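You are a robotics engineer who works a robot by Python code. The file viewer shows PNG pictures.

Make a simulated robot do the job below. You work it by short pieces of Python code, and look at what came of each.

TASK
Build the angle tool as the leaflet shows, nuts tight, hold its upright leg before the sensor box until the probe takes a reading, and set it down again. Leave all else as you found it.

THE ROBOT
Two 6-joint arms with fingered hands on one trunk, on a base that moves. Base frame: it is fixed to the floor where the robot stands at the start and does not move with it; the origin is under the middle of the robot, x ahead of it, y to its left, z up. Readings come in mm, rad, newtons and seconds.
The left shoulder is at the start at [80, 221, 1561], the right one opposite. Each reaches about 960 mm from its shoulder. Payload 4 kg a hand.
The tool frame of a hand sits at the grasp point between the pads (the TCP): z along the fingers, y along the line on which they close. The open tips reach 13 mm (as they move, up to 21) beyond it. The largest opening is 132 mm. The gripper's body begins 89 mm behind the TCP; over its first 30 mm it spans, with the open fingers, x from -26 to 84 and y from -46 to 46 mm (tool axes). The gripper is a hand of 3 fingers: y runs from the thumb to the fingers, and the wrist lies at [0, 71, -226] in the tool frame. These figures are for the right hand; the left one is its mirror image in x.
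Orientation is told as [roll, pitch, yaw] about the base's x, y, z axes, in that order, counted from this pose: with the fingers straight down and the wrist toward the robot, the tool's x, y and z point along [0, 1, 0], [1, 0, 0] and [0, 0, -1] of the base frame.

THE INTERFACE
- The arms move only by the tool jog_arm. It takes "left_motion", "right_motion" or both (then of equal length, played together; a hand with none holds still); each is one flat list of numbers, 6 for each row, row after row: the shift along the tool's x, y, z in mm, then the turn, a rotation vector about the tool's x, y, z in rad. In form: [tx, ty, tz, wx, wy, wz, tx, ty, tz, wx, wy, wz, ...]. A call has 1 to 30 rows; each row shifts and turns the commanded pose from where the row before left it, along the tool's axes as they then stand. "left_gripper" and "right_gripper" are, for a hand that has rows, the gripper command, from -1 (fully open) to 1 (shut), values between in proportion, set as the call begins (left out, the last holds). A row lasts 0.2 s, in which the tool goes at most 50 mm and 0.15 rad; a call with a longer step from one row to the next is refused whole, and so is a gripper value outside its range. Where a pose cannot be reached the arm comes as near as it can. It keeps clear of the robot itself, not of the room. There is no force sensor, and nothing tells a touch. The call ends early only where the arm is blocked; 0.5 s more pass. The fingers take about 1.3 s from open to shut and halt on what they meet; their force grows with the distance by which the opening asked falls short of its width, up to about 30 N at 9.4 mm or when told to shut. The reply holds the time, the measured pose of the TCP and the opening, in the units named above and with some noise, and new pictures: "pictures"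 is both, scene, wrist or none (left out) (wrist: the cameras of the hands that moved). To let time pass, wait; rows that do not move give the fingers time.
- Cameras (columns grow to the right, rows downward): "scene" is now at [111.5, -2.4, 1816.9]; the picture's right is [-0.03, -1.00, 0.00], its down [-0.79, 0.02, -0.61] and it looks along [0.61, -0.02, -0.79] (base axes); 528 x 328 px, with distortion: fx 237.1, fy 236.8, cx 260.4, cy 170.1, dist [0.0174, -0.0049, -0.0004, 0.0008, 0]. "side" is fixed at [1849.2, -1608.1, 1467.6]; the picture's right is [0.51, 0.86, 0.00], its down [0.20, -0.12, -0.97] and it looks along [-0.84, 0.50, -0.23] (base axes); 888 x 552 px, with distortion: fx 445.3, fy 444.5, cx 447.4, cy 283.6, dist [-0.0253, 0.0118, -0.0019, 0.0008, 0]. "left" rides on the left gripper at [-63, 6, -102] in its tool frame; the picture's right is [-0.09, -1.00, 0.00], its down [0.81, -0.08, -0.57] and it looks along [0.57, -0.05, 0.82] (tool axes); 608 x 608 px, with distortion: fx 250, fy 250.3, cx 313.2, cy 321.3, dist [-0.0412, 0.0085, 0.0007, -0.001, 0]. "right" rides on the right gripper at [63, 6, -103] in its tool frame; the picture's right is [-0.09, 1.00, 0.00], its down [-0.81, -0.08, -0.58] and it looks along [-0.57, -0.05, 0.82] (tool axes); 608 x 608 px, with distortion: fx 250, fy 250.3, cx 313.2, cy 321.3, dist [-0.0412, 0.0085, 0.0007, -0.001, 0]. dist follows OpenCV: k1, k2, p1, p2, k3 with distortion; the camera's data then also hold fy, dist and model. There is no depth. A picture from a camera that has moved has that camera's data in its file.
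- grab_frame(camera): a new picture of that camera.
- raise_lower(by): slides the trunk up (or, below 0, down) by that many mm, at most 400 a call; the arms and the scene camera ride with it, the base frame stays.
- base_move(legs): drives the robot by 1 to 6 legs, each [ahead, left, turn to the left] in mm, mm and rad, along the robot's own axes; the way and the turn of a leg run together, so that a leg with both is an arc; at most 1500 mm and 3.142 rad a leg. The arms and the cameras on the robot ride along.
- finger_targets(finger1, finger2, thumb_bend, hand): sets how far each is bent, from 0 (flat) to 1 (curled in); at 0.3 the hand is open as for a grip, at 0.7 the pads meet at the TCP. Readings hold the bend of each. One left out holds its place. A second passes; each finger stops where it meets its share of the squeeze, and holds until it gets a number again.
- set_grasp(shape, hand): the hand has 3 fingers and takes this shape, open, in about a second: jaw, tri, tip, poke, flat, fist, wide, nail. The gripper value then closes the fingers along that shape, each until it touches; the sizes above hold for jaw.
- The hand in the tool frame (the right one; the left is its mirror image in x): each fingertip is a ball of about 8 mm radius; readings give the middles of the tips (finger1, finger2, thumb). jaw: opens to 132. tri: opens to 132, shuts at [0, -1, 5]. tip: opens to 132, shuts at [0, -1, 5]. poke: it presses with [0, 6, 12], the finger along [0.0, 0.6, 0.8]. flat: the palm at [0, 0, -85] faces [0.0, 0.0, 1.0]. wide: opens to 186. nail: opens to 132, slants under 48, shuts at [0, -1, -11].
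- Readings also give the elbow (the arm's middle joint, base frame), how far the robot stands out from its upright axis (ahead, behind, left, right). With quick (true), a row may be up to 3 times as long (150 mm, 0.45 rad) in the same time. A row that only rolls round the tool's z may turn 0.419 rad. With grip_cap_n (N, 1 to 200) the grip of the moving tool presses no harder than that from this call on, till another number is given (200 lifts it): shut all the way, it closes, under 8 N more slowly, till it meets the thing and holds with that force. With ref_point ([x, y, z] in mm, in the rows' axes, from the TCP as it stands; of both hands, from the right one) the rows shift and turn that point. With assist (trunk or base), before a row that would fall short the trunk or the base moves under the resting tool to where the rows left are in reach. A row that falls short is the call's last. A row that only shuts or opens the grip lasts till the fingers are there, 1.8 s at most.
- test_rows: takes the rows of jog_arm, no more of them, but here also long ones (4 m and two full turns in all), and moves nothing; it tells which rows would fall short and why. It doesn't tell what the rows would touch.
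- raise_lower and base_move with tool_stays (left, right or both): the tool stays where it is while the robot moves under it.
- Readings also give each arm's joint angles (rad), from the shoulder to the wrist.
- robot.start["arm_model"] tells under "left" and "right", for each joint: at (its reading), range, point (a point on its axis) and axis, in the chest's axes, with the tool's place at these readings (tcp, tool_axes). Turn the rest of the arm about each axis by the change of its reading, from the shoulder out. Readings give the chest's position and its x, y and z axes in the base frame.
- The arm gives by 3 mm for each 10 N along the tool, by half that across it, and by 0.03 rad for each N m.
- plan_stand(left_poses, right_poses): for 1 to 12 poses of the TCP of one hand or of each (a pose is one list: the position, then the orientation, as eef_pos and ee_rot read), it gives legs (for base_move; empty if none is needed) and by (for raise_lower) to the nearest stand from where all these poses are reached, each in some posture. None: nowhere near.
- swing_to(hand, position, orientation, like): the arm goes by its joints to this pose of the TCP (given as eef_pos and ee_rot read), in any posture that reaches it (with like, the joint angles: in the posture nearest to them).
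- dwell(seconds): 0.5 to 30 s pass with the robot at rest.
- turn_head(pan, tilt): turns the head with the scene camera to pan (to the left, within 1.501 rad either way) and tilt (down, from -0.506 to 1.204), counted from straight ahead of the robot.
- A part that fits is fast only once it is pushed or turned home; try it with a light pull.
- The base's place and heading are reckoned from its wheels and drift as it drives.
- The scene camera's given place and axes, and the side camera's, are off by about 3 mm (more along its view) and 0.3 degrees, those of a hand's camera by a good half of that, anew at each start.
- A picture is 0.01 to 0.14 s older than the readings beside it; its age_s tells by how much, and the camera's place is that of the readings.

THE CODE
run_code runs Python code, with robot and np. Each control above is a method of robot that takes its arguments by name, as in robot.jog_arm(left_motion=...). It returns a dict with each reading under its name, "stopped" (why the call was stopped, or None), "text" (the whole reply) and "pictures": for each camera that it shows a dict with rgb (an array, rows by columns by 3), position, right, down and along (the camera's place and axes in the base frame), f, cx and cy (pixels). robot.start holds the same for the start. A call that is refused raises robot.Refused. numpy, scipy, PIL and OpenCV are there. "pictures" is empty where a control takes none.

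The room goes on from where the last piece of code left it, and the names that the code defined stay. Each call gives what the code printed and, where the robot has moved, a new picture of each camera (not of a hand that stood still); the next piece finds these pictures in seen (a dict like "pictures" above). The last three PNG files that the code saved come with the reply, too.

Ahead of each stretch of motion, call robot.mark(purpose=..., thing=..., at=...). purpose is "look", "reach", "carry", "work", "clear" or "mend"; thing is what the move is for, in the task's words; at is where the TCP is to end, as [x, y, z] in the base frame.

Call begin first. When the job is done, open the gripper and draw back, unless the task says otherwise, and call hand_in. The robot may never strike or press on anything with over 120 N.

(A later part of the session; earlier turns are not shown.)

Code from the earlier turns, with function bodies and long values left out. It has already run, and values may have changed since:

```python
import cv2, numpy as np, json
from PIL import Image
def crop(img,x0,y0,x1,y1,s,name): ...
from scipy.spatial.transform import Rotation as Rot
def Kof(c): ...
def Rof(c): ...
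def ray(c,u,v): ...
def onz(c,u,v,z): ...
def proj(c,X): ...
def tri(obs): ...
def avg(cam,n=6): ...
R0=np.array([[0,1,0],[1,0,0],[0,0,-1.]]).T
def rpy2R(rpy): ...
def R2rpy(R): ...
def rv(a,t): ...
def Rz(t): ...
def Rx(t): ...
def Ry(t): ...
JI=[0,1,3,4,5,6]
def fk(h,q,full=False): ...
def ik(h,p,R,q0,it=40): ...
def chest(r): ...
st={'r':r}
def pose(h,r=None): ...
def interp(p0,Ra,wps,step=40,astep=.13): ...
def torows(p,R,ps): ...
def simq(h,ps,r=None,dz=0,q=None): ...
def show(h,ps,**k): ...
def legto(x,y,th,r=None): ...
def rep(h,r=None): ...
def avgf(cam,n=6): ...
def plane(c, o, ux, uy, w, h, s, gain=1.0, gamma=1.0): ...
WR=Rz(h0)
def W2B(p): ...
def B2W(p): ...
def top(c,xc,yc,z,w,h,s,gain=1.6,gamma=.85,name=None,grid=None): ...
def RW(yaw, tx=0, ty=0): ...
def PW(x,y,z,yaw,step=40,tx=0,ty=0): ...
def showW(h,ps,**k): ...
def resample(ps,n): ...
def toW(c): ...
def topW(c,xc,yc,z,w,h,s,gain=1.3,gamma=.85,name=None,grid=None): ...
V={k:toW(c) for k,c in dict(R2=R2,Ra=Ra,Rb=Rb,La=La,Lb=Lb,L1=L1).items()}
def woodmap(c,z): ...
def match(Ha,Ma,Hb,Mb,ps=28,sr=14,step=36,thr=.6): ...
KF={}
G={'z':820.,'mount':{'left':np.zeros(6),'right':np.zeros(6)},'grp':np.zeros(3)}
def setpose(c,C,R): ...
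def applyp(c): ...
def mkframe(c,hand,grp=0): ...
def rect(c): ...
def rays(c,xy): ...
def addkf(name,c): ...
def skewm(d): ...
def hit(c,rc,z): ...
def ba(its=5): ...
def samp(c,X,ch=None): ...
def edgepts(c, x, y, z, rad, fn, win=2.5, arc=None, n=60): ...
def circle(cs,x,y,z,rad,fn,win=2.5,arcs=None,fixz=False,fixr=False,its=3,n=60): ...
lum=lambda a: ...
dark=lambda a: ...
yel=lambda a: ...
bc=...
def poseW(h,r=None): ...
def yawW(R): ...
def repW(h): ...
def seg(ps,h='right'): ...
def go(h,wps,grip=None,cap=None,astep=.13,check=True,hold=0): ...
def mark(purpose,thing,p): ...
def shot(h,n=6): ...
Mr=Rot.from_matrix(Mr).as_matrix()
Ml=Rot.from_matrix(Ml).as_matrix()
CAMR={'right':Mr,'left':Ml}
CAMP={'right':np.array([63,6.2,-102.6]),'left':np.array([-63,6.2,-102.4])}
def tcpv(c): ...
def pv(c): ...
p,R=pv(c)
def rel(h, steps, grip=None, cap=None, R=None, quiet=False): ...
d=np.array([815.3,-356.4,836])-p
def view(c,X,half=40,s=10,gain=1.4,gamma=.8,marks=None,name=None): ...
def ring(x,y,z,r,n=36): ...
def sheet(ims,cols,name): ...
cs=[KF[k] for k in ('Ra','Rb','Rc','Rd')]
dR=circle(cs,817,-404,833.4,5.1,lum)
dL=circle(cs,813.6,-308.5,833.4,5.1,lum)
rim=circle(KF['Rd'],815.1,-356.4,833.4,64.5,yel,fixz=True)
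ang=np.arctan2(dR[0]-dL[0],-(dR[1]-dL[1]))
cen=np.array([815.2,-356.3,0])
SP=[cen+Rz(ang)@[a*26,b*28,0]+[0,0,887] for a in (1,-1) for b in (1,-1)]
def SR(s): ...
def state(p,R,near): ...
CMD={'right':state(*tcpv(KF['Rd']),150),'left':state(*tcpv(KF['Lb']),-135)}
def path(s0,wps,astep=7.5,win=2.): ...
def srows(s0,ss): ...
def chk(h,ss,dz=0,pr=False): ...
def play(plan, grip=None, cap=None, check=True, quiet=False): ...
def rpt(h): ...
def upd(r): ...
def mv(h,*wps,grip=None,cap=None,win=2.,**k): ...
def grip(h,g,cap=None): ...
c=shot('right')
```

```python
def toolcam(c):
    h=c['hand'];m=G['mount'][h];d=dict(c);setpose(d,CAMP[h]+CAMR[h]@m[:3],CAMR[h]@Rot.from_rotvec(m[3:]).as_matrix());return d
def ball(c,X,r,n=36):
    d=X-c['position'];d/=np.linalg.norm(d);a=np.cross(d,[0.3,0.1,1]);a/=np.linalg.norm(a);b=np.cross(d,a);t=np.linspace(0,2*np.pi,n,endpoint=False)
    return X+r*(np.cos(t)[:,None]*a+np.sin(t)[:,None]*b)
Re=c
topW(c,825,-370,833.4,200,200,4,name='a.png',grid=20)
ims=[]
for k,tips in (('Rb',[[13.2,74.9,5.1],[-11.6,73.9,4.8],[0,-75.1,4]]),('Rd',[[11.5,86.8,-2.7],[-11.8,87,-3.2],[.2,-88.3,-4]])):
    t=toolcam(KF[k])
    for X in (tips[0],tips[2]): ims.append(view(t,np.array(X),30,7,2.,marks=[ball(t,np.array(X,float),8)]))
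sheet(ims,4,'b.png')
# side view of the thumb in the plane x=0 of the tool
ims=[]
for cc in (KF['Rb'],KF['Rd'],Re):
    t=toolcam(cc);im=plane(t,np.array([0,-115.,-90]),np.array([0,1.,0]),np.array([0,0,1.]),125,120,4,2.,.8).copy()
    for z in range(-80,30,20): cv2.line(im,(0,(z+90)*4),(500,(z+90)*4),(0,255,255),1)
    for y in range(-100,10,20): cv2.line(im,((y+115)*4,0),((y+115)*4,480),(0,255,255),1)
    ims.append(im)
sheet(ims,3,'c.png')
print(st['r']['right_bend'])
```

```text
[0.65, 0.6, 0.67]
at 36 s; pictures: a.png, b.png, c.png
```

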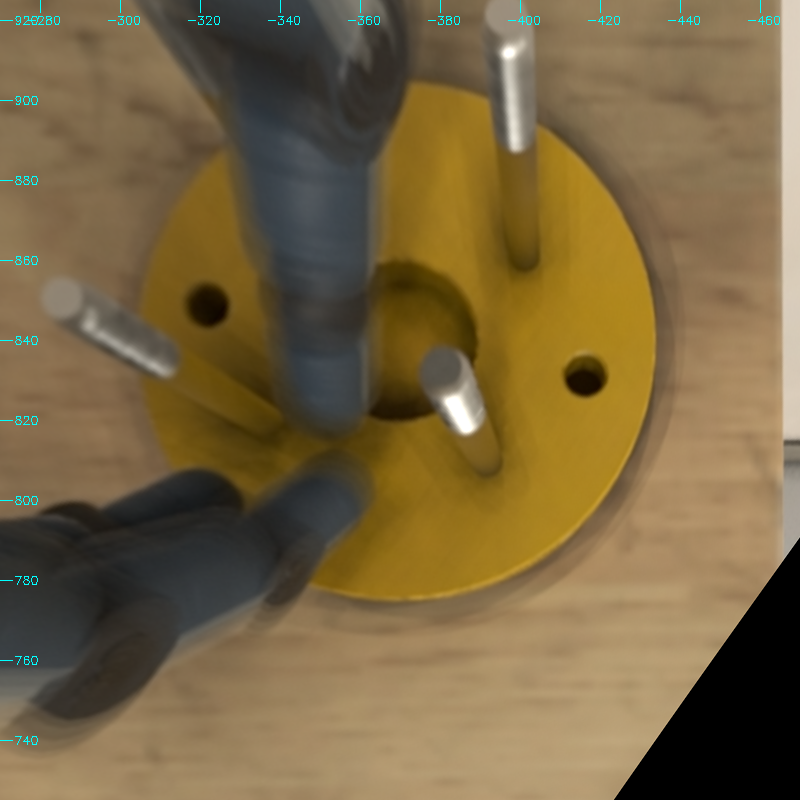

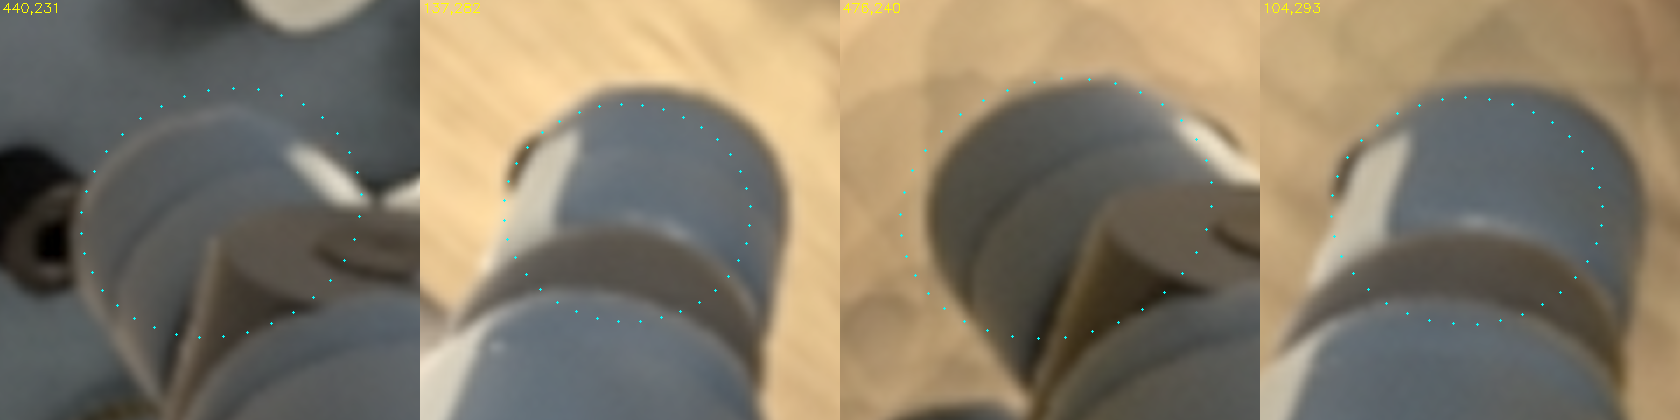

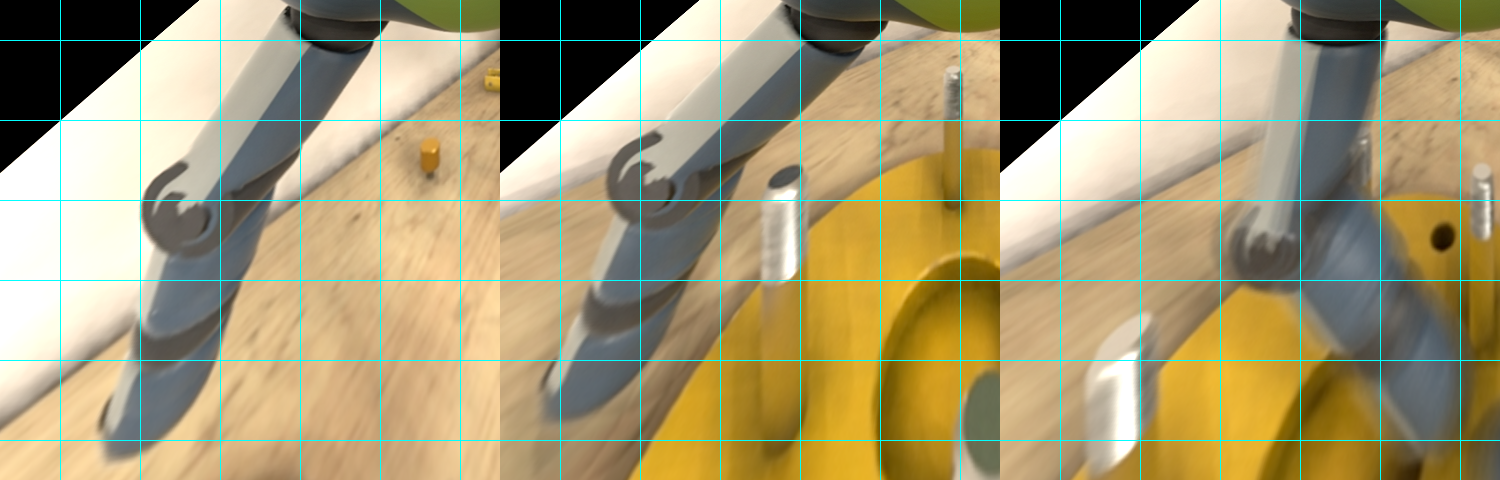

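```python
c=shot('right');addkf('Re',c);ba();pv(c)
topW(c,835,-370,833.4,200,200,4,name='a.png',grid=20)
def fitbase(cs,x,y,ang,z=833.4,win=4):
    if isinstance(cs,dict): cs=[cs]
    rim=circle(cs,x,y,z,64.65,yel,fixz=True,fixr=True,win=win);print('rim',rim)
    o=[]
    for sg in (1,-1):
        X=rim[:3]+Rz(np.radians(ang))@[0,48*sg,0];o.append(circle(cs,*X,5.2,lum,fixz=True,fixr=True,win=3));print('dowel hole',o[-1])
    a=np.degrees(np.arctan2(-(o[0][0]-o[1][0]),o[0][1]-o[1][1]));print('ang',a,'mid',(o[0][:2]+o[1][:2])/2,'dist',np.linalg.norm(o[0][:2]-o[1][:2]))
    return rim[:2],a
bxy,bang=fitbase(c,840,-369,-10.5)
def studs(xy,a): return [np.r_[xy,0]+Rz(np.radians(a))@[i*26,j*28,0] for i in (1,-1) for j in (1,-1)]
p,R=tcpv(c)
for s in studs(bxy,bang): print(R.T@(s+[0,0,887.7]-p))
```

```text
z 819.91 +- 1.32 med err [0.03, 0.06] n 1243
left [ 0.19 -0.38  0.23 -0.01 -1.56 -1.41] [1.25 1.27 1.37 1.9  2.19 2.49]
right [ 0.41  0.82  0.07 -0.7  -0.19  0.4 ] [0.6  0.88 1.15 1.   1.55 1.97]
vis right [ 813.51 -357.24  858.52] [  0.04   0.19 149.9 ] d [ 0.16 -0.56  0.34 -0.54 -0.55 -1.17]
rim [ 840.05 -369.33  833.4    64.65    0.13   42.  ]
dowel hole [ 849.36 -321.98  833.4     5.2     0.16   60.  ]
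dowel hole [ 831.5  -416.38  833.4     5.2     0.05   60.  ]
ang -10.710008647166596 mid [ 840.43 -369.18] dist 96.068596834724
[-37.87 -44.35 -29.06]
[ 14.95 -62.94 -28.97]
[-20.61   4.7  -29.21]
[ 32.22 -13.89 -29.11]
at 36 s; pictures: a.png
```

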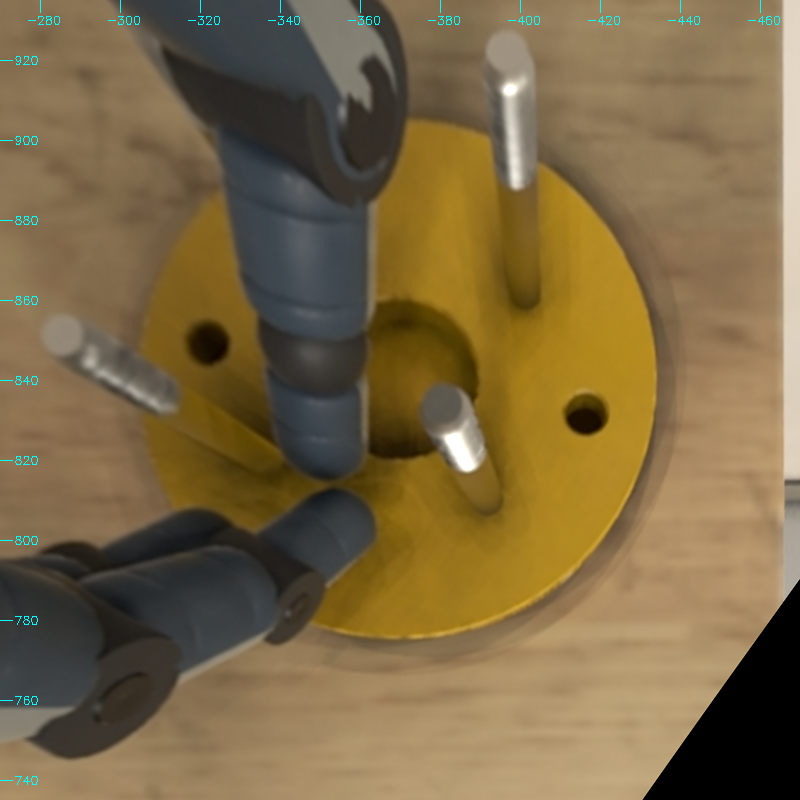

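```python
CMD['right']=state(*tcpv(c),150)
mark('mend','base plate',[840.2,-369.3,832])
pl=path(CMD['right'],[dict(d=[0,0,4],v=3),dict(p=[840.2,-369.3,862],v=8),dict(p=[840.2,-369.3,832],v=12)])
for dz in (0,-30,-50,-70): print(dz,round(simq('right',[(W2B(s[:3]),WR@SR(s)) for s in pl],dz=dz)[-1][1],1),simq('right',[(W2B(s[:3]),WR@SR(s)) for s in pl],dz=dz)[-1][0][JI])
```

```text
0 22.0 [ 0.17  1.03  0.03 -0.47 -0.43 -2.45]
-30 0.3 [ 0.17  0.98  0.21 -0.43 -0.56 -2.5 ]
-50 0.0 [ 0.17  0.85  0.52 -0.34 -0.74 -2.62]
-70 0.0 [ 0.17  0.82  0.65 -0.31 -0.83 -2.66]
at 36 s; pictures: none, as the robot has not moved
```

```python
mv('right',dict(d=[0,0,3],v=2),dict(p=[832,-365.5,864],v=7),grip=-0.62,check=False)
upd(robot.raise_lower(by=-50,tool_stays='both'))
mv('right',dict(p=[840.2,-369.3,855],v=10),dict(z=832,v=10))
c=shot('right');addkf('Rf',c);ba();p,R=pv(c)
bxy,bang=fitbase(c,*bxy,bang)
```

```text
right t 39.0 cmd [ 832.   -365.5   864.    149.9    -0.13   -0.14] read-cmd [ 1.34  0.25 -0.8   0.1   0.12  0.01] w 150.0 tips [[11.7, 83.1, -0.4], [-11.7, 82.8, -0.2], [0.3, -84.7, -0.4]]
right t 42.0 cmd [ 840.2  -369.3   832.    149.9    -0.13   -0.14] read-cmd [ 0.47  0.99 -1.    0.1   0.12  0.01] w 150.0 tips [[11.7, 83.1, -0.4], [-11.7, 82.8, -0.2], [0.3, -84.7, -0.4]]
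z 819.85 +- 1.31 med err [0.03, 0.06] n 1389
left [ 0.19 -0.42  0.23  0.01 -1.56 -1.38] [1.24 1.25 1.37 1.9  2.19 2.49]
right [ 0.4   0.83  0.05 -0.47 -0.27  0.38] [0.6  0.88 1.14 0.93 1.51 1.93]
vis right [ 840.47 -368.16  831.43] [  0.05   0.12 149.94] d [ 0.18 -0.04  0.37 -1.37  0.31 -0.35]
rim [ 840.27 -369.39  833.4    64.65    0.05   37.  ]
dowel hole [ 848.88 -322.33  833.4     5.2     0.14   60.  ]
dowel hole [ 831.55 -416.58  833.4     5.2     0.09   60.  ]
ang -10.42462645575227 mid [ 840.22 -369.45] dist 95.82648738690183
at 42 s; pictures: scene, right, side
```

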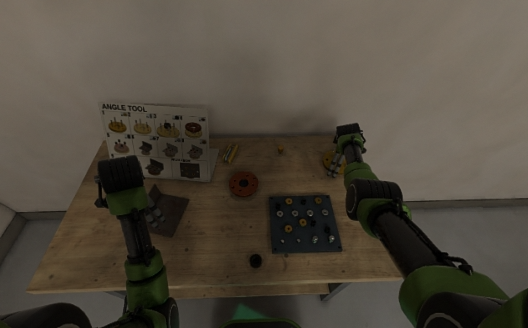

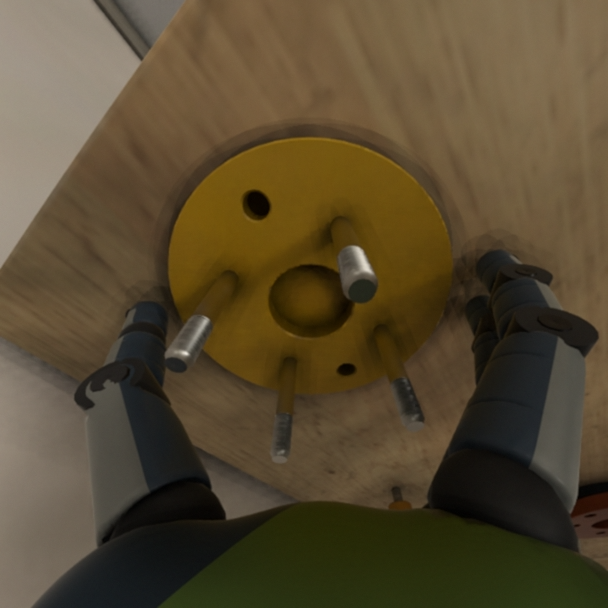

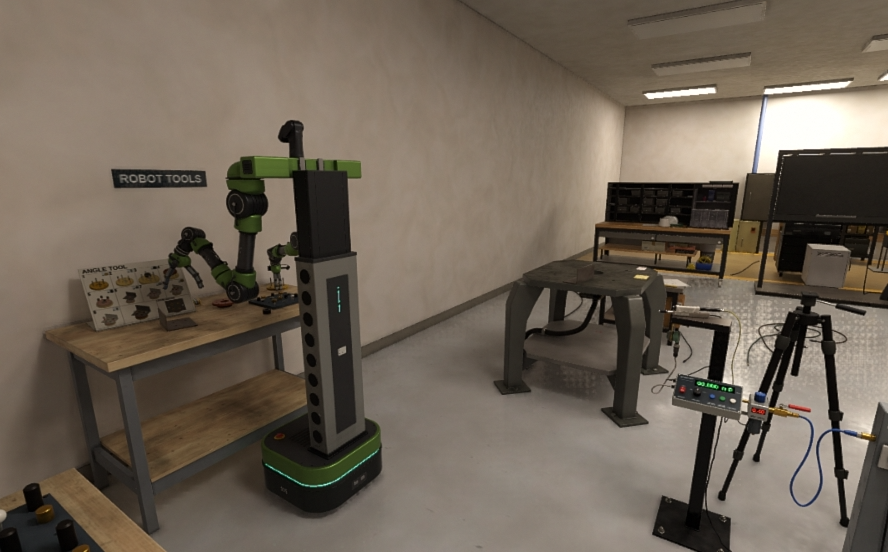

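```python
grip('right',-0.18)
g0=shot('right');addkf('Rg',g0);ba();pv(g0)
b0=fitbase(g0,*bxy,bang)
mv('right',dict(d=[0,0,7],v=2.5))
g1=shot('right');addkf('Rh',g1);ba();pv(g1)
def plate3(c,x,y,z,ang):
    o=[circle(c,x,y,z,20,lum,fixr=True,win=4),circle(c,x,y,z,64.65,yel,fixr=True,win=4)];print(o)
plate3(g0,*b0[0],833.4,bang);plate3(g1,*b0[0],837,bang)
sheet([np.clip(g['f32'][100:480,60:560]*1.5,0,255).astype(np.uint8) for g in (g0,g1)],2,'a.png')
```

```text
right t 43.3 cmd [ 840.2  -369.3   832.    149.9    -0.13   -0.14] read-cmd [ 1.94  0.76 -0.7   0.1   0.14 -0.06] w 122.3 tips [[12.2, 71.0, 4.6], [-12.4, 70.8, 5.0], [-0.2, -68.9, 4.4]]
z 819.97 +- 1.30 med err [0.03, 0.07] n 1577
left [ 0.11 -0.16  0.24 -0.07 -1.57 -1.48] [1.24 1.23 1.37 1.9  2.19 2.49]
right [ 0.45  0.8   0.21 -0.51 -0.5   0.49] [0.6  0.88 1.14 0.88 1.48 1.9 ]
vis right [ 841.2  -368.65  832.87] [  0.06   0.2  149.93] d [ 0.79  0.23 -0.69  0.   -1.28 -0.67]
rim [ 837.9  -367.99  833.4    64.65    0.07   39.  ]
dowel hole [ 846.75 -320.69  833.4     5.2     0.14   60.  ]
dowel hole [ 829.27 -415.13  833.4     5.2     0.08   60.  ]
ang -10.484132995326982 mid [ 838.01 -367.91] dist 96.04139402570948
right t 44.7 cmd [ 840.2  -369.3   839.    149.9    -0.13   -0.14] read-cmd [-0.1   0.16 -3.1   0.1   0.12  0.01] w 122.2 tips [[12.2, 71.0, 4.6], [-12.4, 70.8, 5.0], [-0.2, -68.9, 4.4]]
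z 820.09 +- 1.30 med err [0.03, 0.07] n 1789
left [ 0.04  0.08  0.24 -0.14 -1.58 -1.56] [1.24 1.22 1.38 1.9  2.19 2.5 ]
right [ 0.49  0.78  0.36 -0.36 -0.6   0.58] [0.6  0.88 1.14 0.83 1.45 1.89]
vis right [ 839.48 -368.91  836.61] [  0.07   0.1  149.93] d [ 0.99 -0.05 -0.72 -1.04  0.42 -0.43]
[array([ 837.59, -368.07,  833.62,   20.  ,    0.08,   60.  ]), array([ 837.7 , -367.9 ,  833.52,   64.65,    0.04,   39.  ])]
[array([ 835.89, -368.5 ,  837.14,   20.  ,    0.08,   60.  ]), array([ 836.08, -368.01,  836.84,   64.65,    0.11,   37.  ])]
at 45 s; pictures: scene, right, side, a.png
```

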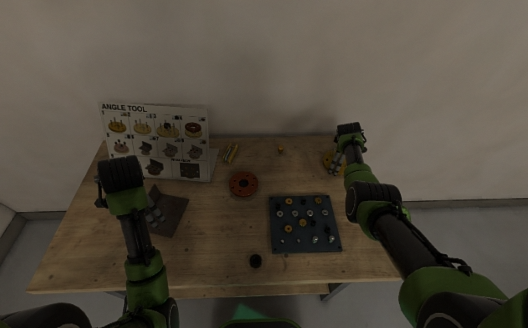

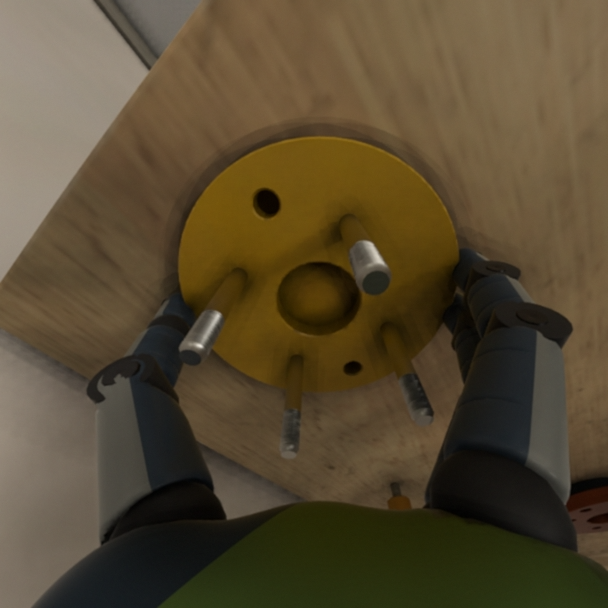

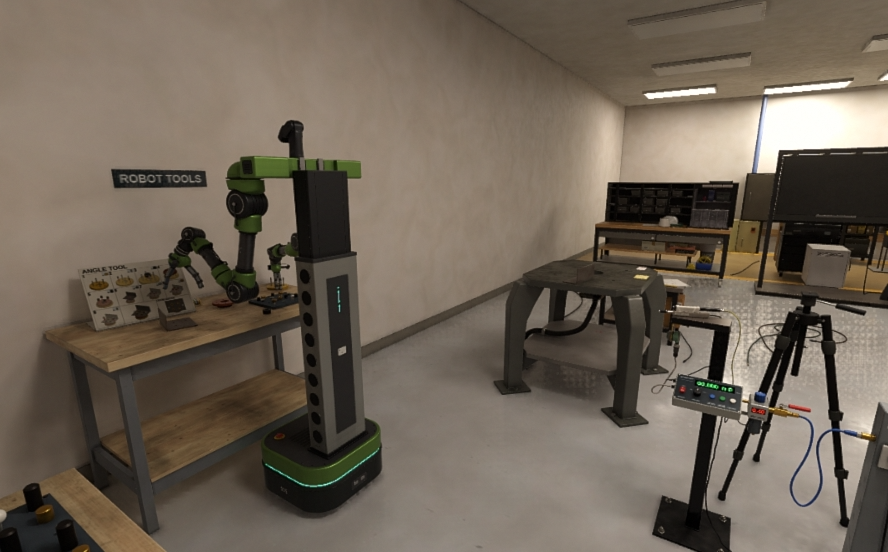

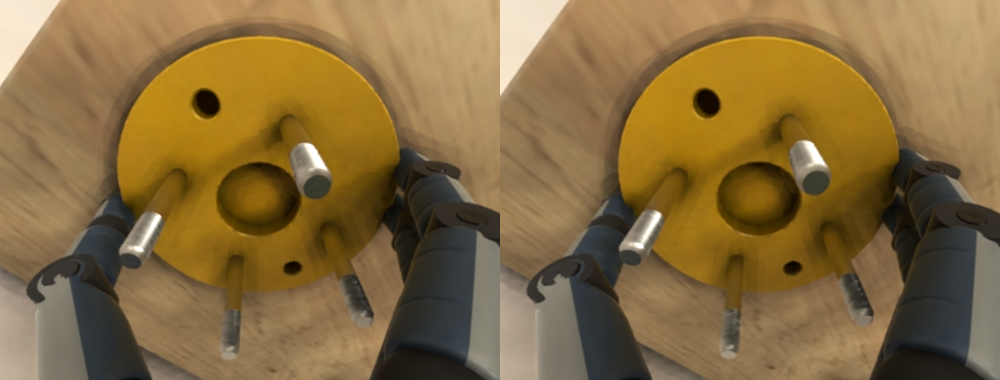

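```python
def inhand(c,zt=-0.6):
    t=toolcam(c);t=dict(t);F=np.diag([1,-1,-1.]);setpose(t,F@t['position'],F@Rof(t).T);return t   # z up: (x,-y,-z) of the tool
t=inhand(g1);a=circle(t,0,-3,0.5,20,lum,fixr=True,win=4);b=circle(t,0,-3,.5,64.65,yel,fixr=True,win=4);print(a,b)
mark('carry','base plate',[540,80,832])
mv('right',dict(d=[-6,6,9],v=6),dict(p=[785,-215,852,153],v=25))
g2=shot('right');addkf('Ri',g2);ba();pv(g2)
t=inhand(g2);print(circle(t,*a[:3],20,lum,fixr=True,win=3),circle(t,*b[:3],64.65,yel,fixr=True,win=3))
```

```text
[ 1.46 -3.33  0.57 20.    0.08 60.  ] [ 0.92 -3.43  0.21 64.65  0.11 37.  ]
right t 48.0 cmd [ 785.   -215.    852.    153.     -0.13   -0.14] read-cmd [ 1.59 -0.6  -1.1  -0.14 -0.15 -0.03] w 122.3 tips [[11.7, 69.9, 4.8], [-12.4, 70.8, 5.0], [-0.2, -68.9, 4.4]]
z 820.03 +- 1.29 med err [0.03, 0.07] n 1850
left [ 0.06 -0.09  0.21 -0.07 -1.61 -1.47] [1.22 1.2  1.37 1.9  2.19 2.49]
right [ 0.44  0.78  0.28 -0.28 -0.61  0.56] [0.59 0.87 1.12 0.81 1.4  1.81]
vis right [ 784.67 -215.32  850.91] [  0.18   0.31 152.8 ] d [ 0.17 -0.52  0.17 -0.7   0.36 -0.77]
[ 1.43 -3.08  0.28 20.    0.09 60.  ] [ 0.81 -3.38  0.33 64.65  0.21 46.  ]
at 48 s; pictures: scene, right, side
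```

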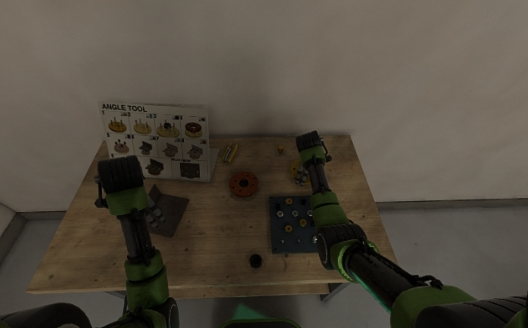

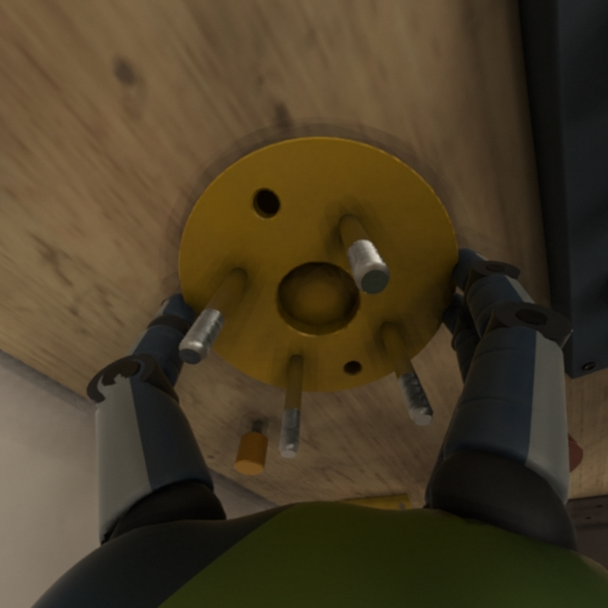

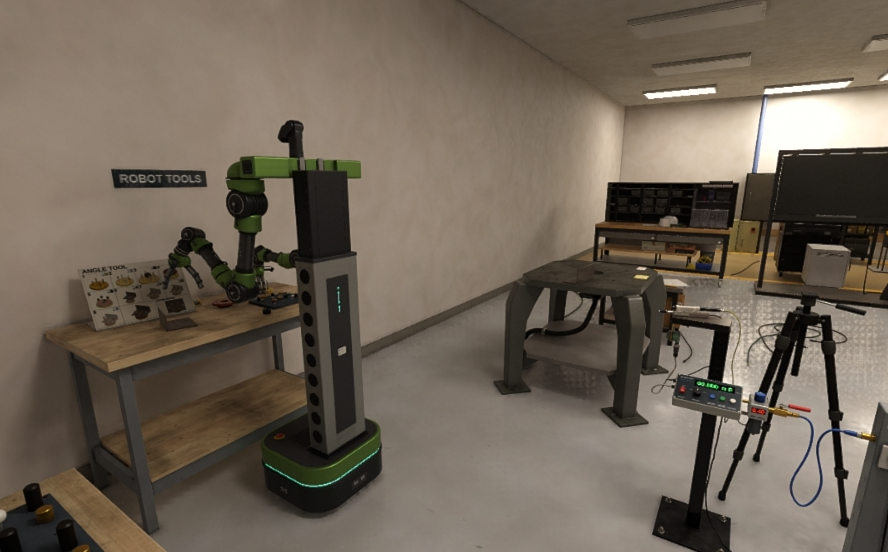

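```python
def tp(k,u,v): return (KF[k],u,v)
def rab(a,b=None):
    o=[(KF['Ra'],*proj(V['Ra'],[980-a[1]/1.3,80-a[0]/1.3,820]))]
    if b: o.append((KF['Rb'],*proj(V['Rb'],[980-b[1]/1.3,80-(b[0]-728)/1.3,820])))
    return o
def r2(u,v): return [(KF['R2'],u/4-.4,v/4-.4)]
PT={}
for nm,o in dict(nutA=rab((403,442),(1131,457))+r2(1257,888),nutB=rab((239,444))+r2(1190,208),nutC=rab((0,0),(1027,587))[1:]+r2(773,562),nutD=rab((0,0),(948,620))[1:]+r2(533,195),
   wA=rab((429,516),(1156,529))+r2(1057,976),wB=rab((348,516),(1076,529))+r2(1003,718),wC=rab((268,516))+r2(935,383),
   spA=rab((418,617),(1145,634))+r2(770,992),spB=rab((349,577),(1079,593))+r2(817,770),spC=rab((316,447))+r2(1216,596),
   dA=rab((272,661),(1000,673))+r2(425,465),dB=rab((192,661),(921,673))+r2(228,22),
   bA=rab((424,670))+r2(638,1033),bB=rab((339,673))+r2(522,784),screw=rab((469,414),(1198,423))+r2(1353,1033)).items():
    PT[nm],er=tri(o);print(nm,PT[nm],er)
def lab(a,b): return [(KF['La'],*proj(V['La'],[980-a[1]/1.3,530-a[0]/1.3,820])),(KF['Lb'],*proj(V['Lb'],[980-b[1]/1.3,530-(b[0]-728)/1.3,820]))]
for nm,o in dict(r1=lab((623,271),(1353,280)),r2=lab((612,316),(1343,327)),r3=lab((654,339),(1385,349)),r4=lab((695,236),(1426,246)),legtop=lab((120,503),(848,536)),h1=lab((231,433),(961,436)),h2=lab((279,524),(1008,526)),corner=lab((299,601),(1027,602))).items():
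    PT[nm],er=tri(o);print(nm,PT[nm],er)
```

```text
nutA [ 634.52 -242.08  850.29] [0.1, 0.1, 0.0]
nutB [ 633.5  -129.21  849.83] [0.2, 0.2]
nutC [ 545.6  -170.77  850.74] [0.1, 0.1]
nutD [ 523.07 -116.52  850.67] [0.2, 0.2]
wA [ 583.82 -258.58  847.51] [0.5, 0.4, 0.3]
wB [ 583.69 -202.56  847.26] [0.2, 0.2, 0.1]
wC [ 583.65 -147.03  847.2 ] [0.1, 0.1]
spA [ 516.07 -253.49  854.46] [0.4, 0.4, 0.1]
spB [ 543.25 -207.72  854.02] [0.5, 0.5, 0.2]
spC [ 631.34 -185.23  854.41] [0.4, 0.4]
dA [ 481.5  -147.6   844.81] [0.1, 0.3, 0.3]
dB [481.81 -92.13 845.14] [0.2, 0.3, 0.2]
bA [ 481.95 -258.93  857.58] [0.2, 0.2]
bB [ 480.87 -202.88  858.22] [0.2, 0.2]
screw [ 655.94 -284.26  835.99] [0.4, 0.3, 0.1]
r1 [740.36  76.64 844.99] [0.1, 0.1]
r2 [702.53  90.34 850.92] [0.2, 0.2]
r3 [689.65  57.9  848.01] [0.1, 0.1]
r4 [760.43  30.33 848.73] [0.1, 0.1]
legtop [548.43 420.47 893.73] [0.0, 0.0]
h1 [639.38 351.3  827.63] [0.5, 0.5]
h2 [573.28 315.02 823.85] [0.1, 0.1]
corner [516.05 299.29 820.03] [0.2, 0.2]
at 48 s; pictures: none, as the robot has not moved
```

```python
mv('right',dict(p=[750,-140,886,155],v=24),dict(p=[620,30,886,159],v=32),dict(p=[543,80,855,160.4],v=26),dict(z=838,v=9))
g3=shot('right');addkf('Rj',g3);ba();pv(g3)
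t=inhand(g3);print(circle(t,*a[:3],20,lum,fixr=True,win=3),circle(t,*b[:3],64.65,yel,fixr=True,win=3))
```

```text
right t 52.2 cmd [543.    80.   838.   160.4   -0.13  -0.14] read-cmd [-0.32  1.5   1.8   0.14  0.02  0.18] w 122.3 tips [[11.7, 69.9, 4.8], [-12.4, 69.3, 5.0], [0.1, -70.0, 4.3]]
z 820.14 +- 1.21 med err [0.03, 0.07] n 1899
left [ 0.14 -0.63  0.31 -0.08 -1.58 -1.38] [1.1  1.06 1.2  1.77 1.97 2.06]
right [ 0.35  0.83 -0.18 -0.28 -0.88  1.05] [0.56 0.82 1.   0.77 1.06 1.26]
vis right [543.12  80.03 839.43] [  0.16  -0.05 160.48] d [ 0.26 -0.56 -0.59 -0.22  0.45 -0.55]
[ 1.38 -2.2  -0.07 20.    0.12 60.  ] [ 0.91 -2.43  0.11 64.65  0.24 49.  ]
at 52 s; pictures: scene, right, side
```

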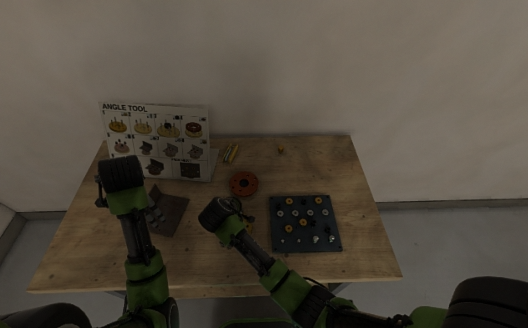

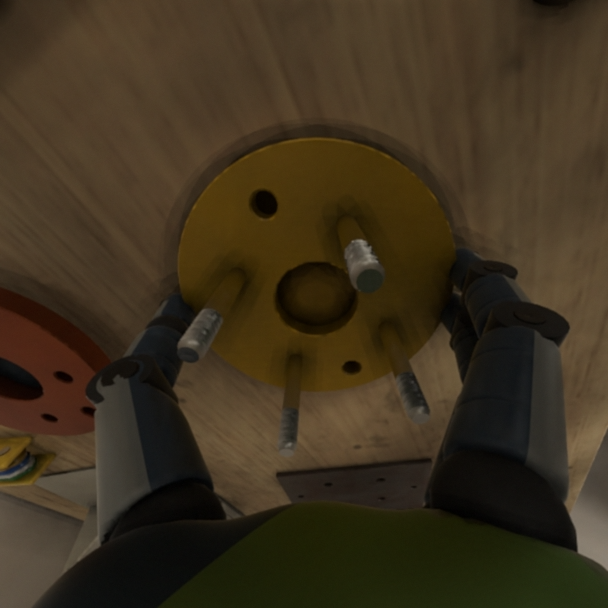

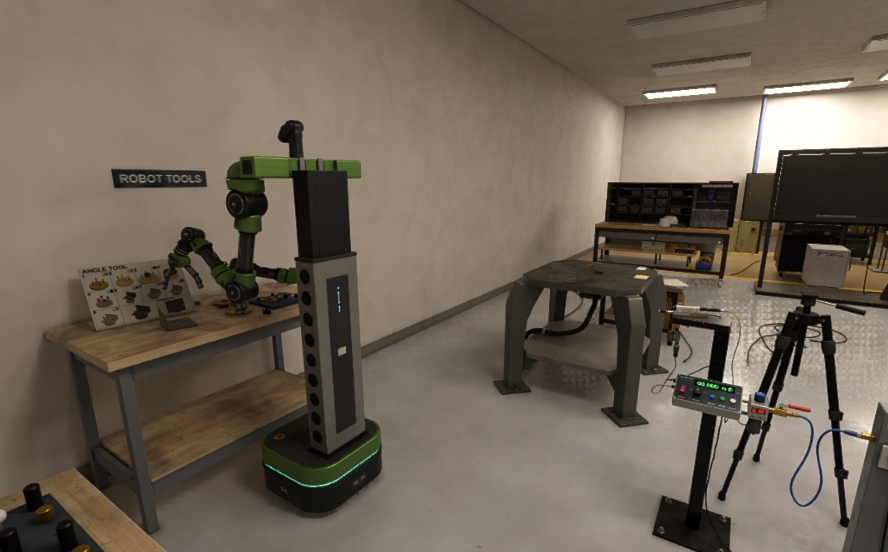

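```python
mv('right',dict(z=831.5,v=4))
mark('clear','base plate',[543,80,950])
grip('right',-0.6)
cz=st['r']['chest position'][2]
def reach(h,s,chestz,q=None):
    cp,cR=chest(st['r']);cp=cp.copy();cp[2]=chestz
    if q is None: q=[0,.4,0,1.2,-.5,-1.5,-1.5]
    q,er=ik(h,cR.T@(W2B(s[:3])+[0,0,4]-cp),cR.T@WR@SR(list(s)+[0]*(6-len(s))),q,80);return q,er
T=dict(dowel=[482,-92,843,90],dowelup=[482,-92,905,90],far=[634,-242,846,90],ball=[482,-259,858,90],hole=[541,128,845,90],up=[569,108,915,90],up2=[517,52,915,90],far120=[634,-242,846,120],hole180=[541,128,845,180],holeR180=[541,32,845,180],d165=[482,-92,843,180])
for z in (1440,1470,1500,1530,1560):
    print(z,{k:(round(float(reach('right',s,z)[1]),1),round(float(reach('right',s,z)[0][5]),2)) for k,s in T.items()})
```

```text
right t 53.1 cmd [543.    80.   831.5  160.4   -0.13  -0.14] read-cmd [0.39 0.08 2.6  0.26 0.13 0.14] w 122.3 tips [[11.7, 69.9, 4.8], [-12.4, 69.3, 5.0], [0.1, -70.0, 4.3]]
right t 54.3 cmd [543.    80.   831.5  160.4   -0.13  -0.14] read-cmd [ 0.16 -0.13  0.3   0.14  0.06  0.29] w 146.7 tips [[10.9, 82.6, 0.5], [-12.1, 82.4, 0.8], [0.1, -84.6, -1.1]]
1440 {'dowel': (2.8, -2.01), 'dowelup': (46.0, -2.01), 'far': (0.0, -1.69), 'ball': (0.0, -1.77), 'hole': (0.0, -1.97), 'up': (36.3, -2.01), 'up2': (70.7, -2.01), 'far120': (0.0, -1.38), 'hole180': (0.0, -1.19), 'holeR180': (0.0, -1.16), 'd165': (0.0, -1.08)}
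1470 {'dowel': (0.0, -1.95), 'dowelup': (24.9, -2.01), 'far': (0.0, -1.62), 'ball': (0.0, -1.71), 'hole': (0.0, -1.87), 'up': (12.3, -2.01), 'up2': (48.0, -2.01), 'far120': (0.0, -1.31), 'hole180': (0.0, -1.11), 'holeR180': (0.0, -1.08), 'd165': (0.0, -1.0)}
1500 {'dowel': (0.0, -1.87), 'dowelup': (4.1, -2.01), 'far': (0.0, -1.54), 'ball': (0.0, -1.64), 'hole': (0.0, -1.72), 'up': (0.0, -1.96), 'up2': (24.8, -2.01), 'far120': (0.0, -1.24), 'hole180': (0.0, -1.03), 'holeR180': (0.0, -1.0), 'd165': (0.0, -0.91)}
1530 {'dowel': (0.0, -1.8), 'dowelup': (0.0, -1.95), 'far': (0.0, -1.46), 'ball': (0.0, -1.57), 'hole': (13.3, -1.67), 'up': (0.0, -1.86), 'up2': (0.9, -2.01), 'far120': (0.0, -1.16), 'hole180': (0.0, -0.95), 'holeR180': (0.0, -0.92), 'd165': (0.0, -0.83)}
1560 {'dowel': (0.0, -1.72), 'dowelup': (0.0, -1.88), 'far': (0.0, -1.37), 'ball': (0.0, -1.5), 'hole': (37.8, -1.49), 'up': (0.0, -1.73), 'up2': (0.0, -1.93), 'far120': (0.0, -1.08), 'hole180': (0.0, -0.86), 'holeR180': (0.0, -0.84), 'd165': (0.0, -0.75)}
at 54 s; pictures: scene, right, side
```

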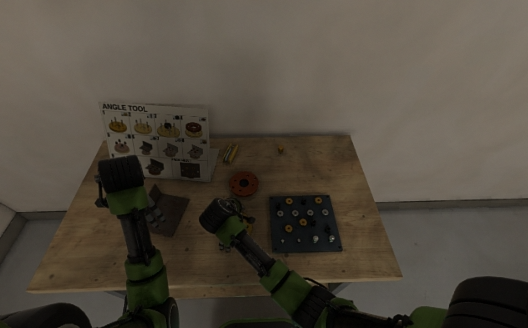

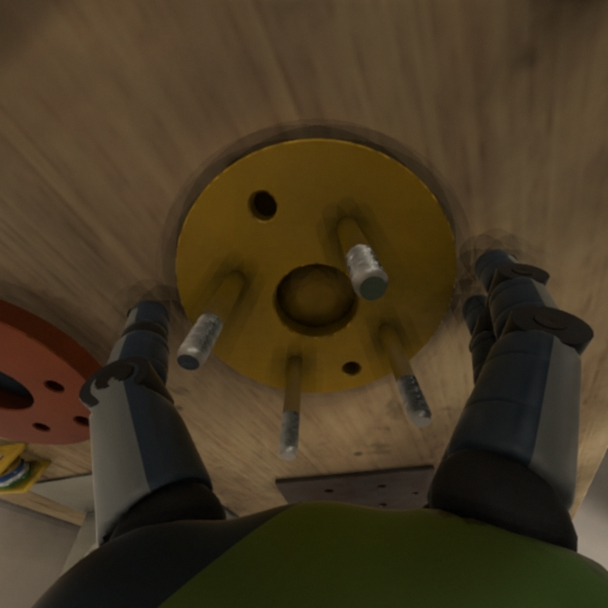

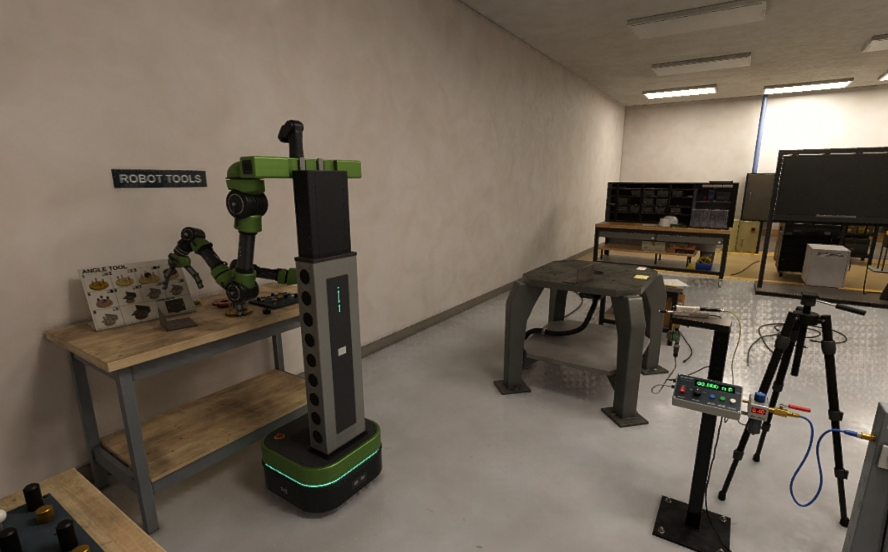

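```python
g4=shot('right');addkf('Rk',g4)
upd(robot.raise_lower(by=118,tool_stays='left'));CMD['right'][2]+=118
rpt('right');rpt('left')
g5=shot('right');addkf('Rl',g5);addkf('Lc',shot('left'));ba();pv(g5);pv(KF['Lc'])
bxy,bang=fitbase([g4,g5],541,80,0)
upd(robot.set_grasp(shape='tip',hand='right'));rpt('right');print(st['r']['right_bend'])
```

```text
right t 56.8 cmd [543.    80.   949.5  160.4   -0.13  -0.14] read-cmd [0.04 0.28 0.3  0.14 0.06 0.29] w 146.8 tips [[10.9, 82.6, 0.5], [-12.1, 82.4, 0.8], [0.1, -84.6, -1.1]]
left t 56.8 cmd [ 542.34  331.1  1011.56 -135.47    0.05    0.22] read-cmd [-1.27  0.13 -2.16 -0.05 -0.01 -0.1 ] w 131.9 tips [[-11.8, 74.0, 5.1], [12.4, 73.8, 5.2], [-0.4, -75.3, 4.1]]
z 820.06 +- 1.13 med err [0.03, 0.07] n 2821
left [-0.23 -1.19 -0.11 -0.01 -0.43 -3.09] [0.89 0.94 1.05 1.42 1.48 1.54]
right [ 0.22  0.8  -0.19 -0.39 -0.19  0.71] [0.53 0.77 0.95 0.71 0.89 1.04]
vis right [542.01  79.91 950.59] [  0.07  -0.03 160.54] d [ 0.12 -0.26 -0.52  1.46  0.75 -2.43]
vis left [ 541.95  331.98 1010.66] [  -0.16   -0.16 -135.46] d [ 0.49 -0.42 -0.24  0.34 -0.02  1.11]
rim [539.93  80.09 833.4   64.65   0.22 110.  ]
dowel hole [539.4  128.3  833.4    5.2    0.16 120.  ]
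dowel hole [540.32  32.02 833.4    5.2    0.13 120.  ]
ang 0.5435375779565107 mid [539.86  80.16] dist 96.2841894958051
right t 57.6 cmd [543.    80.   949.5  160.4   -0.13  -0.14] read-cmd [0.09 0.36 0.6  0.14 0.06 0.29] w 131.6 tips [[11.2, 75.6, 4.9], [-11.3, 75.6, 5.7], [0.2, -75.3, 4.2]]
[0.3, 0.29, 0.28]
at 58 s; pictures: scene, right, side
```

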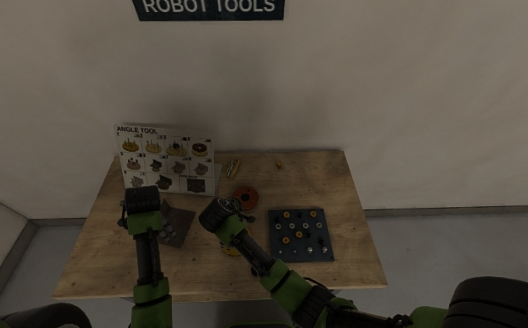

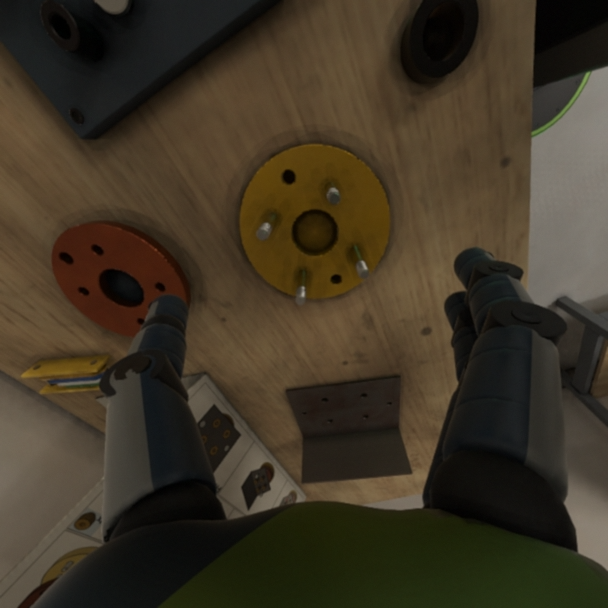

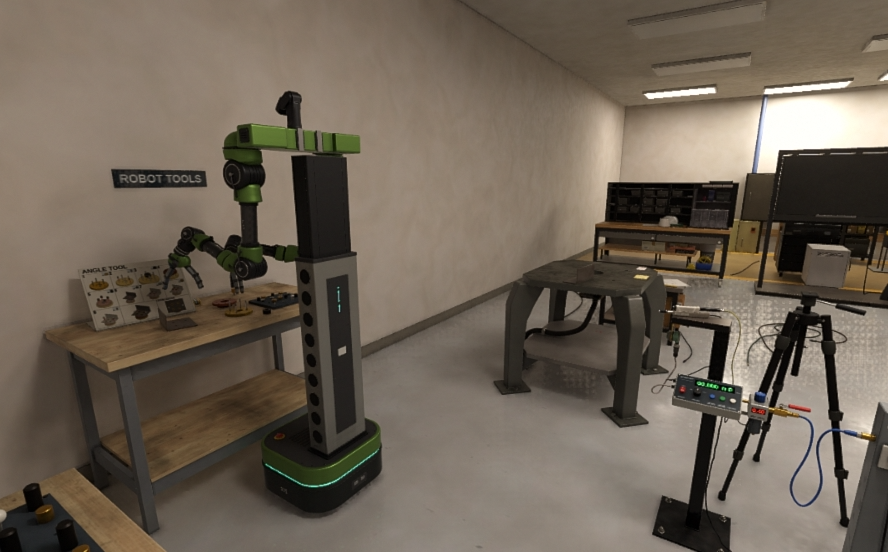

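```python
CMD['right']=state(*tcpv(g5),160)
mark('reach','dowel pin',[481.8,-92,847])
mv('right',dict(p=[490,-70,905,100]),dict(p=[481.8,-92,880,90],v=20),grip=0.6)
print(st['r']['right_bend'])
c=shot('right');addkf('Rm',c);ba();pv(c)
sheet([view(c,PT['dB'],50,7,2.)],1,'a.png')
```

```text
right t 60.5 cmd [481.8  -92.   880.    90.    -0.06   0.05] read-cmd [ 2.93 -0.4   0.   -0.05  0.06 -0.16] w 25.8 tips [[11.5, 20.6, 5.0], [-11.6, 20.5, 5.2], [0.2, -21.4, 4.5]]
[0.62, 0.62, 0.62]
z 820.17 +- 1.12 med err [0.03, 0.07] n 2963
left [-0.42 -1.06  0.01  0.09 -0.04 -3.53] [0.81 0.9  1.03 1.39 1.41 1.48]
right [ 0.1   0.78 -0.23 -0.58 -0.21  0.79] [0.48 0.75 0.94 0.68 0.86 1.01]
vis right [482.65 -92.3  880.33] [-0.02 -0.03 89.96] d [-0.39  0.01 -0.38  0.82 -1.17 -0.83]
at 61 s; pictures: scene, right, side, a.png
```

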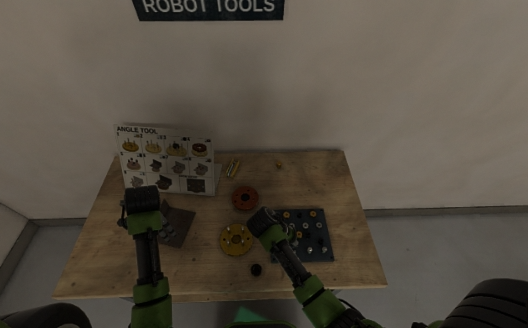

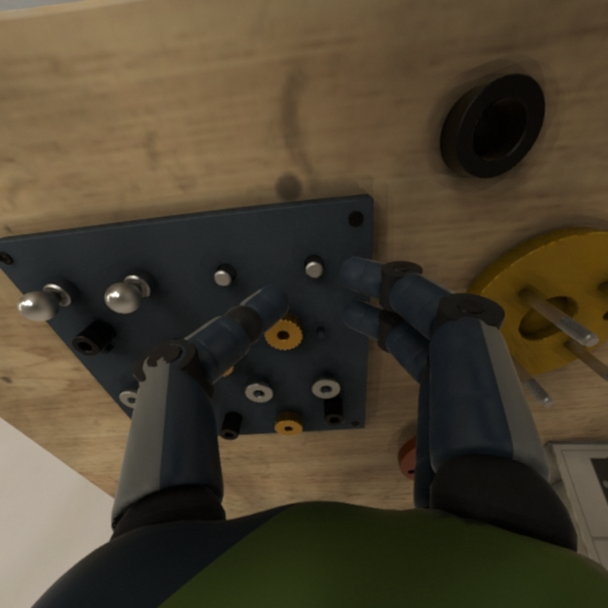

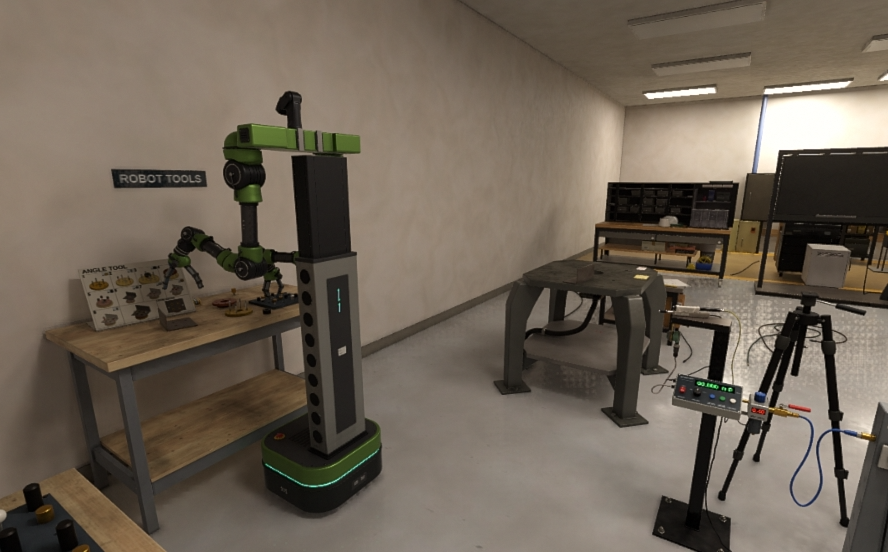

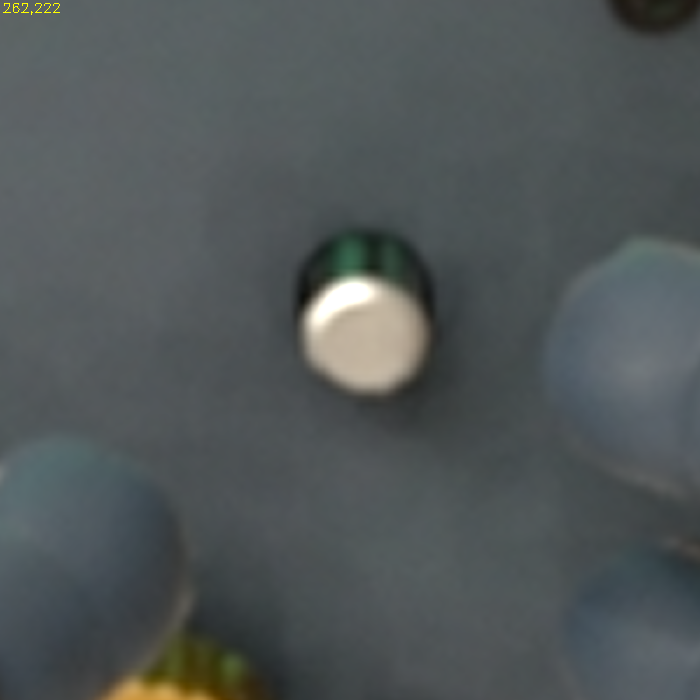

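```python
cs=[KF[k] for k in ('R2','Ra','Rb','Rm')]
print('dA',circle([KF['Ra'],KF['Rm'],KF['R2']],*PT['dA'],4.6,dark))
print('dB',circle([KF['Ra'],KF['Rm']],*PT['dB'],4.6,dark))
X,er=tri([(KF['Rm'],356,218.5),*rab((168,690))]);print('screw',X,er)
print('screw',circle([KF['Ra'],KF['Rm']],*X,4,lum,win=2))
X,er=tri([(KF['Rm'],372.5,203),*rab((156,700))]);print('corner',X,er)
X,er=tri([(KF['Rm'],503,124),(KF['Rl'],444,30),*rab((71,742))]);print('ring',X,er);PT['ring']=X
sheet([view(KF['Rm'],X,62,6,3.,.7,marks=[ring(*X,19.8),ring(*X,12),ring(X[0],X[1],820,19.8)]),view(KF['Rm'],PT['dB'],31,12,2.,marks=[ring(*PT['dB'],5),ring(*PT['dB'][:2],835,5)])],2,'a.png')
t=toolcam(c)
sheet([view(t,np.array([0,0,5.]),75,6,2.5,marks=[ball(t,np.array(X,float),8) for X in st['r']['right_fingertips']])],1,'b.png')
```

```text
dA [ 480.37 -147.19  844.81    4.93    0.17  180.  ]
dB [480.23 -91.19 844.98   5.1    0.12 120.  ]
screw [455.36 -65.01 836.49] [0.1, 0.1]
screw [455.54 -65.2  836.42   4.32   0.13 120.  ]
corner [448.  -56.  836.3] [0.2, 0.2]
ring [418.84   2.2  839.5 ] [1.5, 1.0, 0.7]
at 61 s; pictures: a.png, b.png
```

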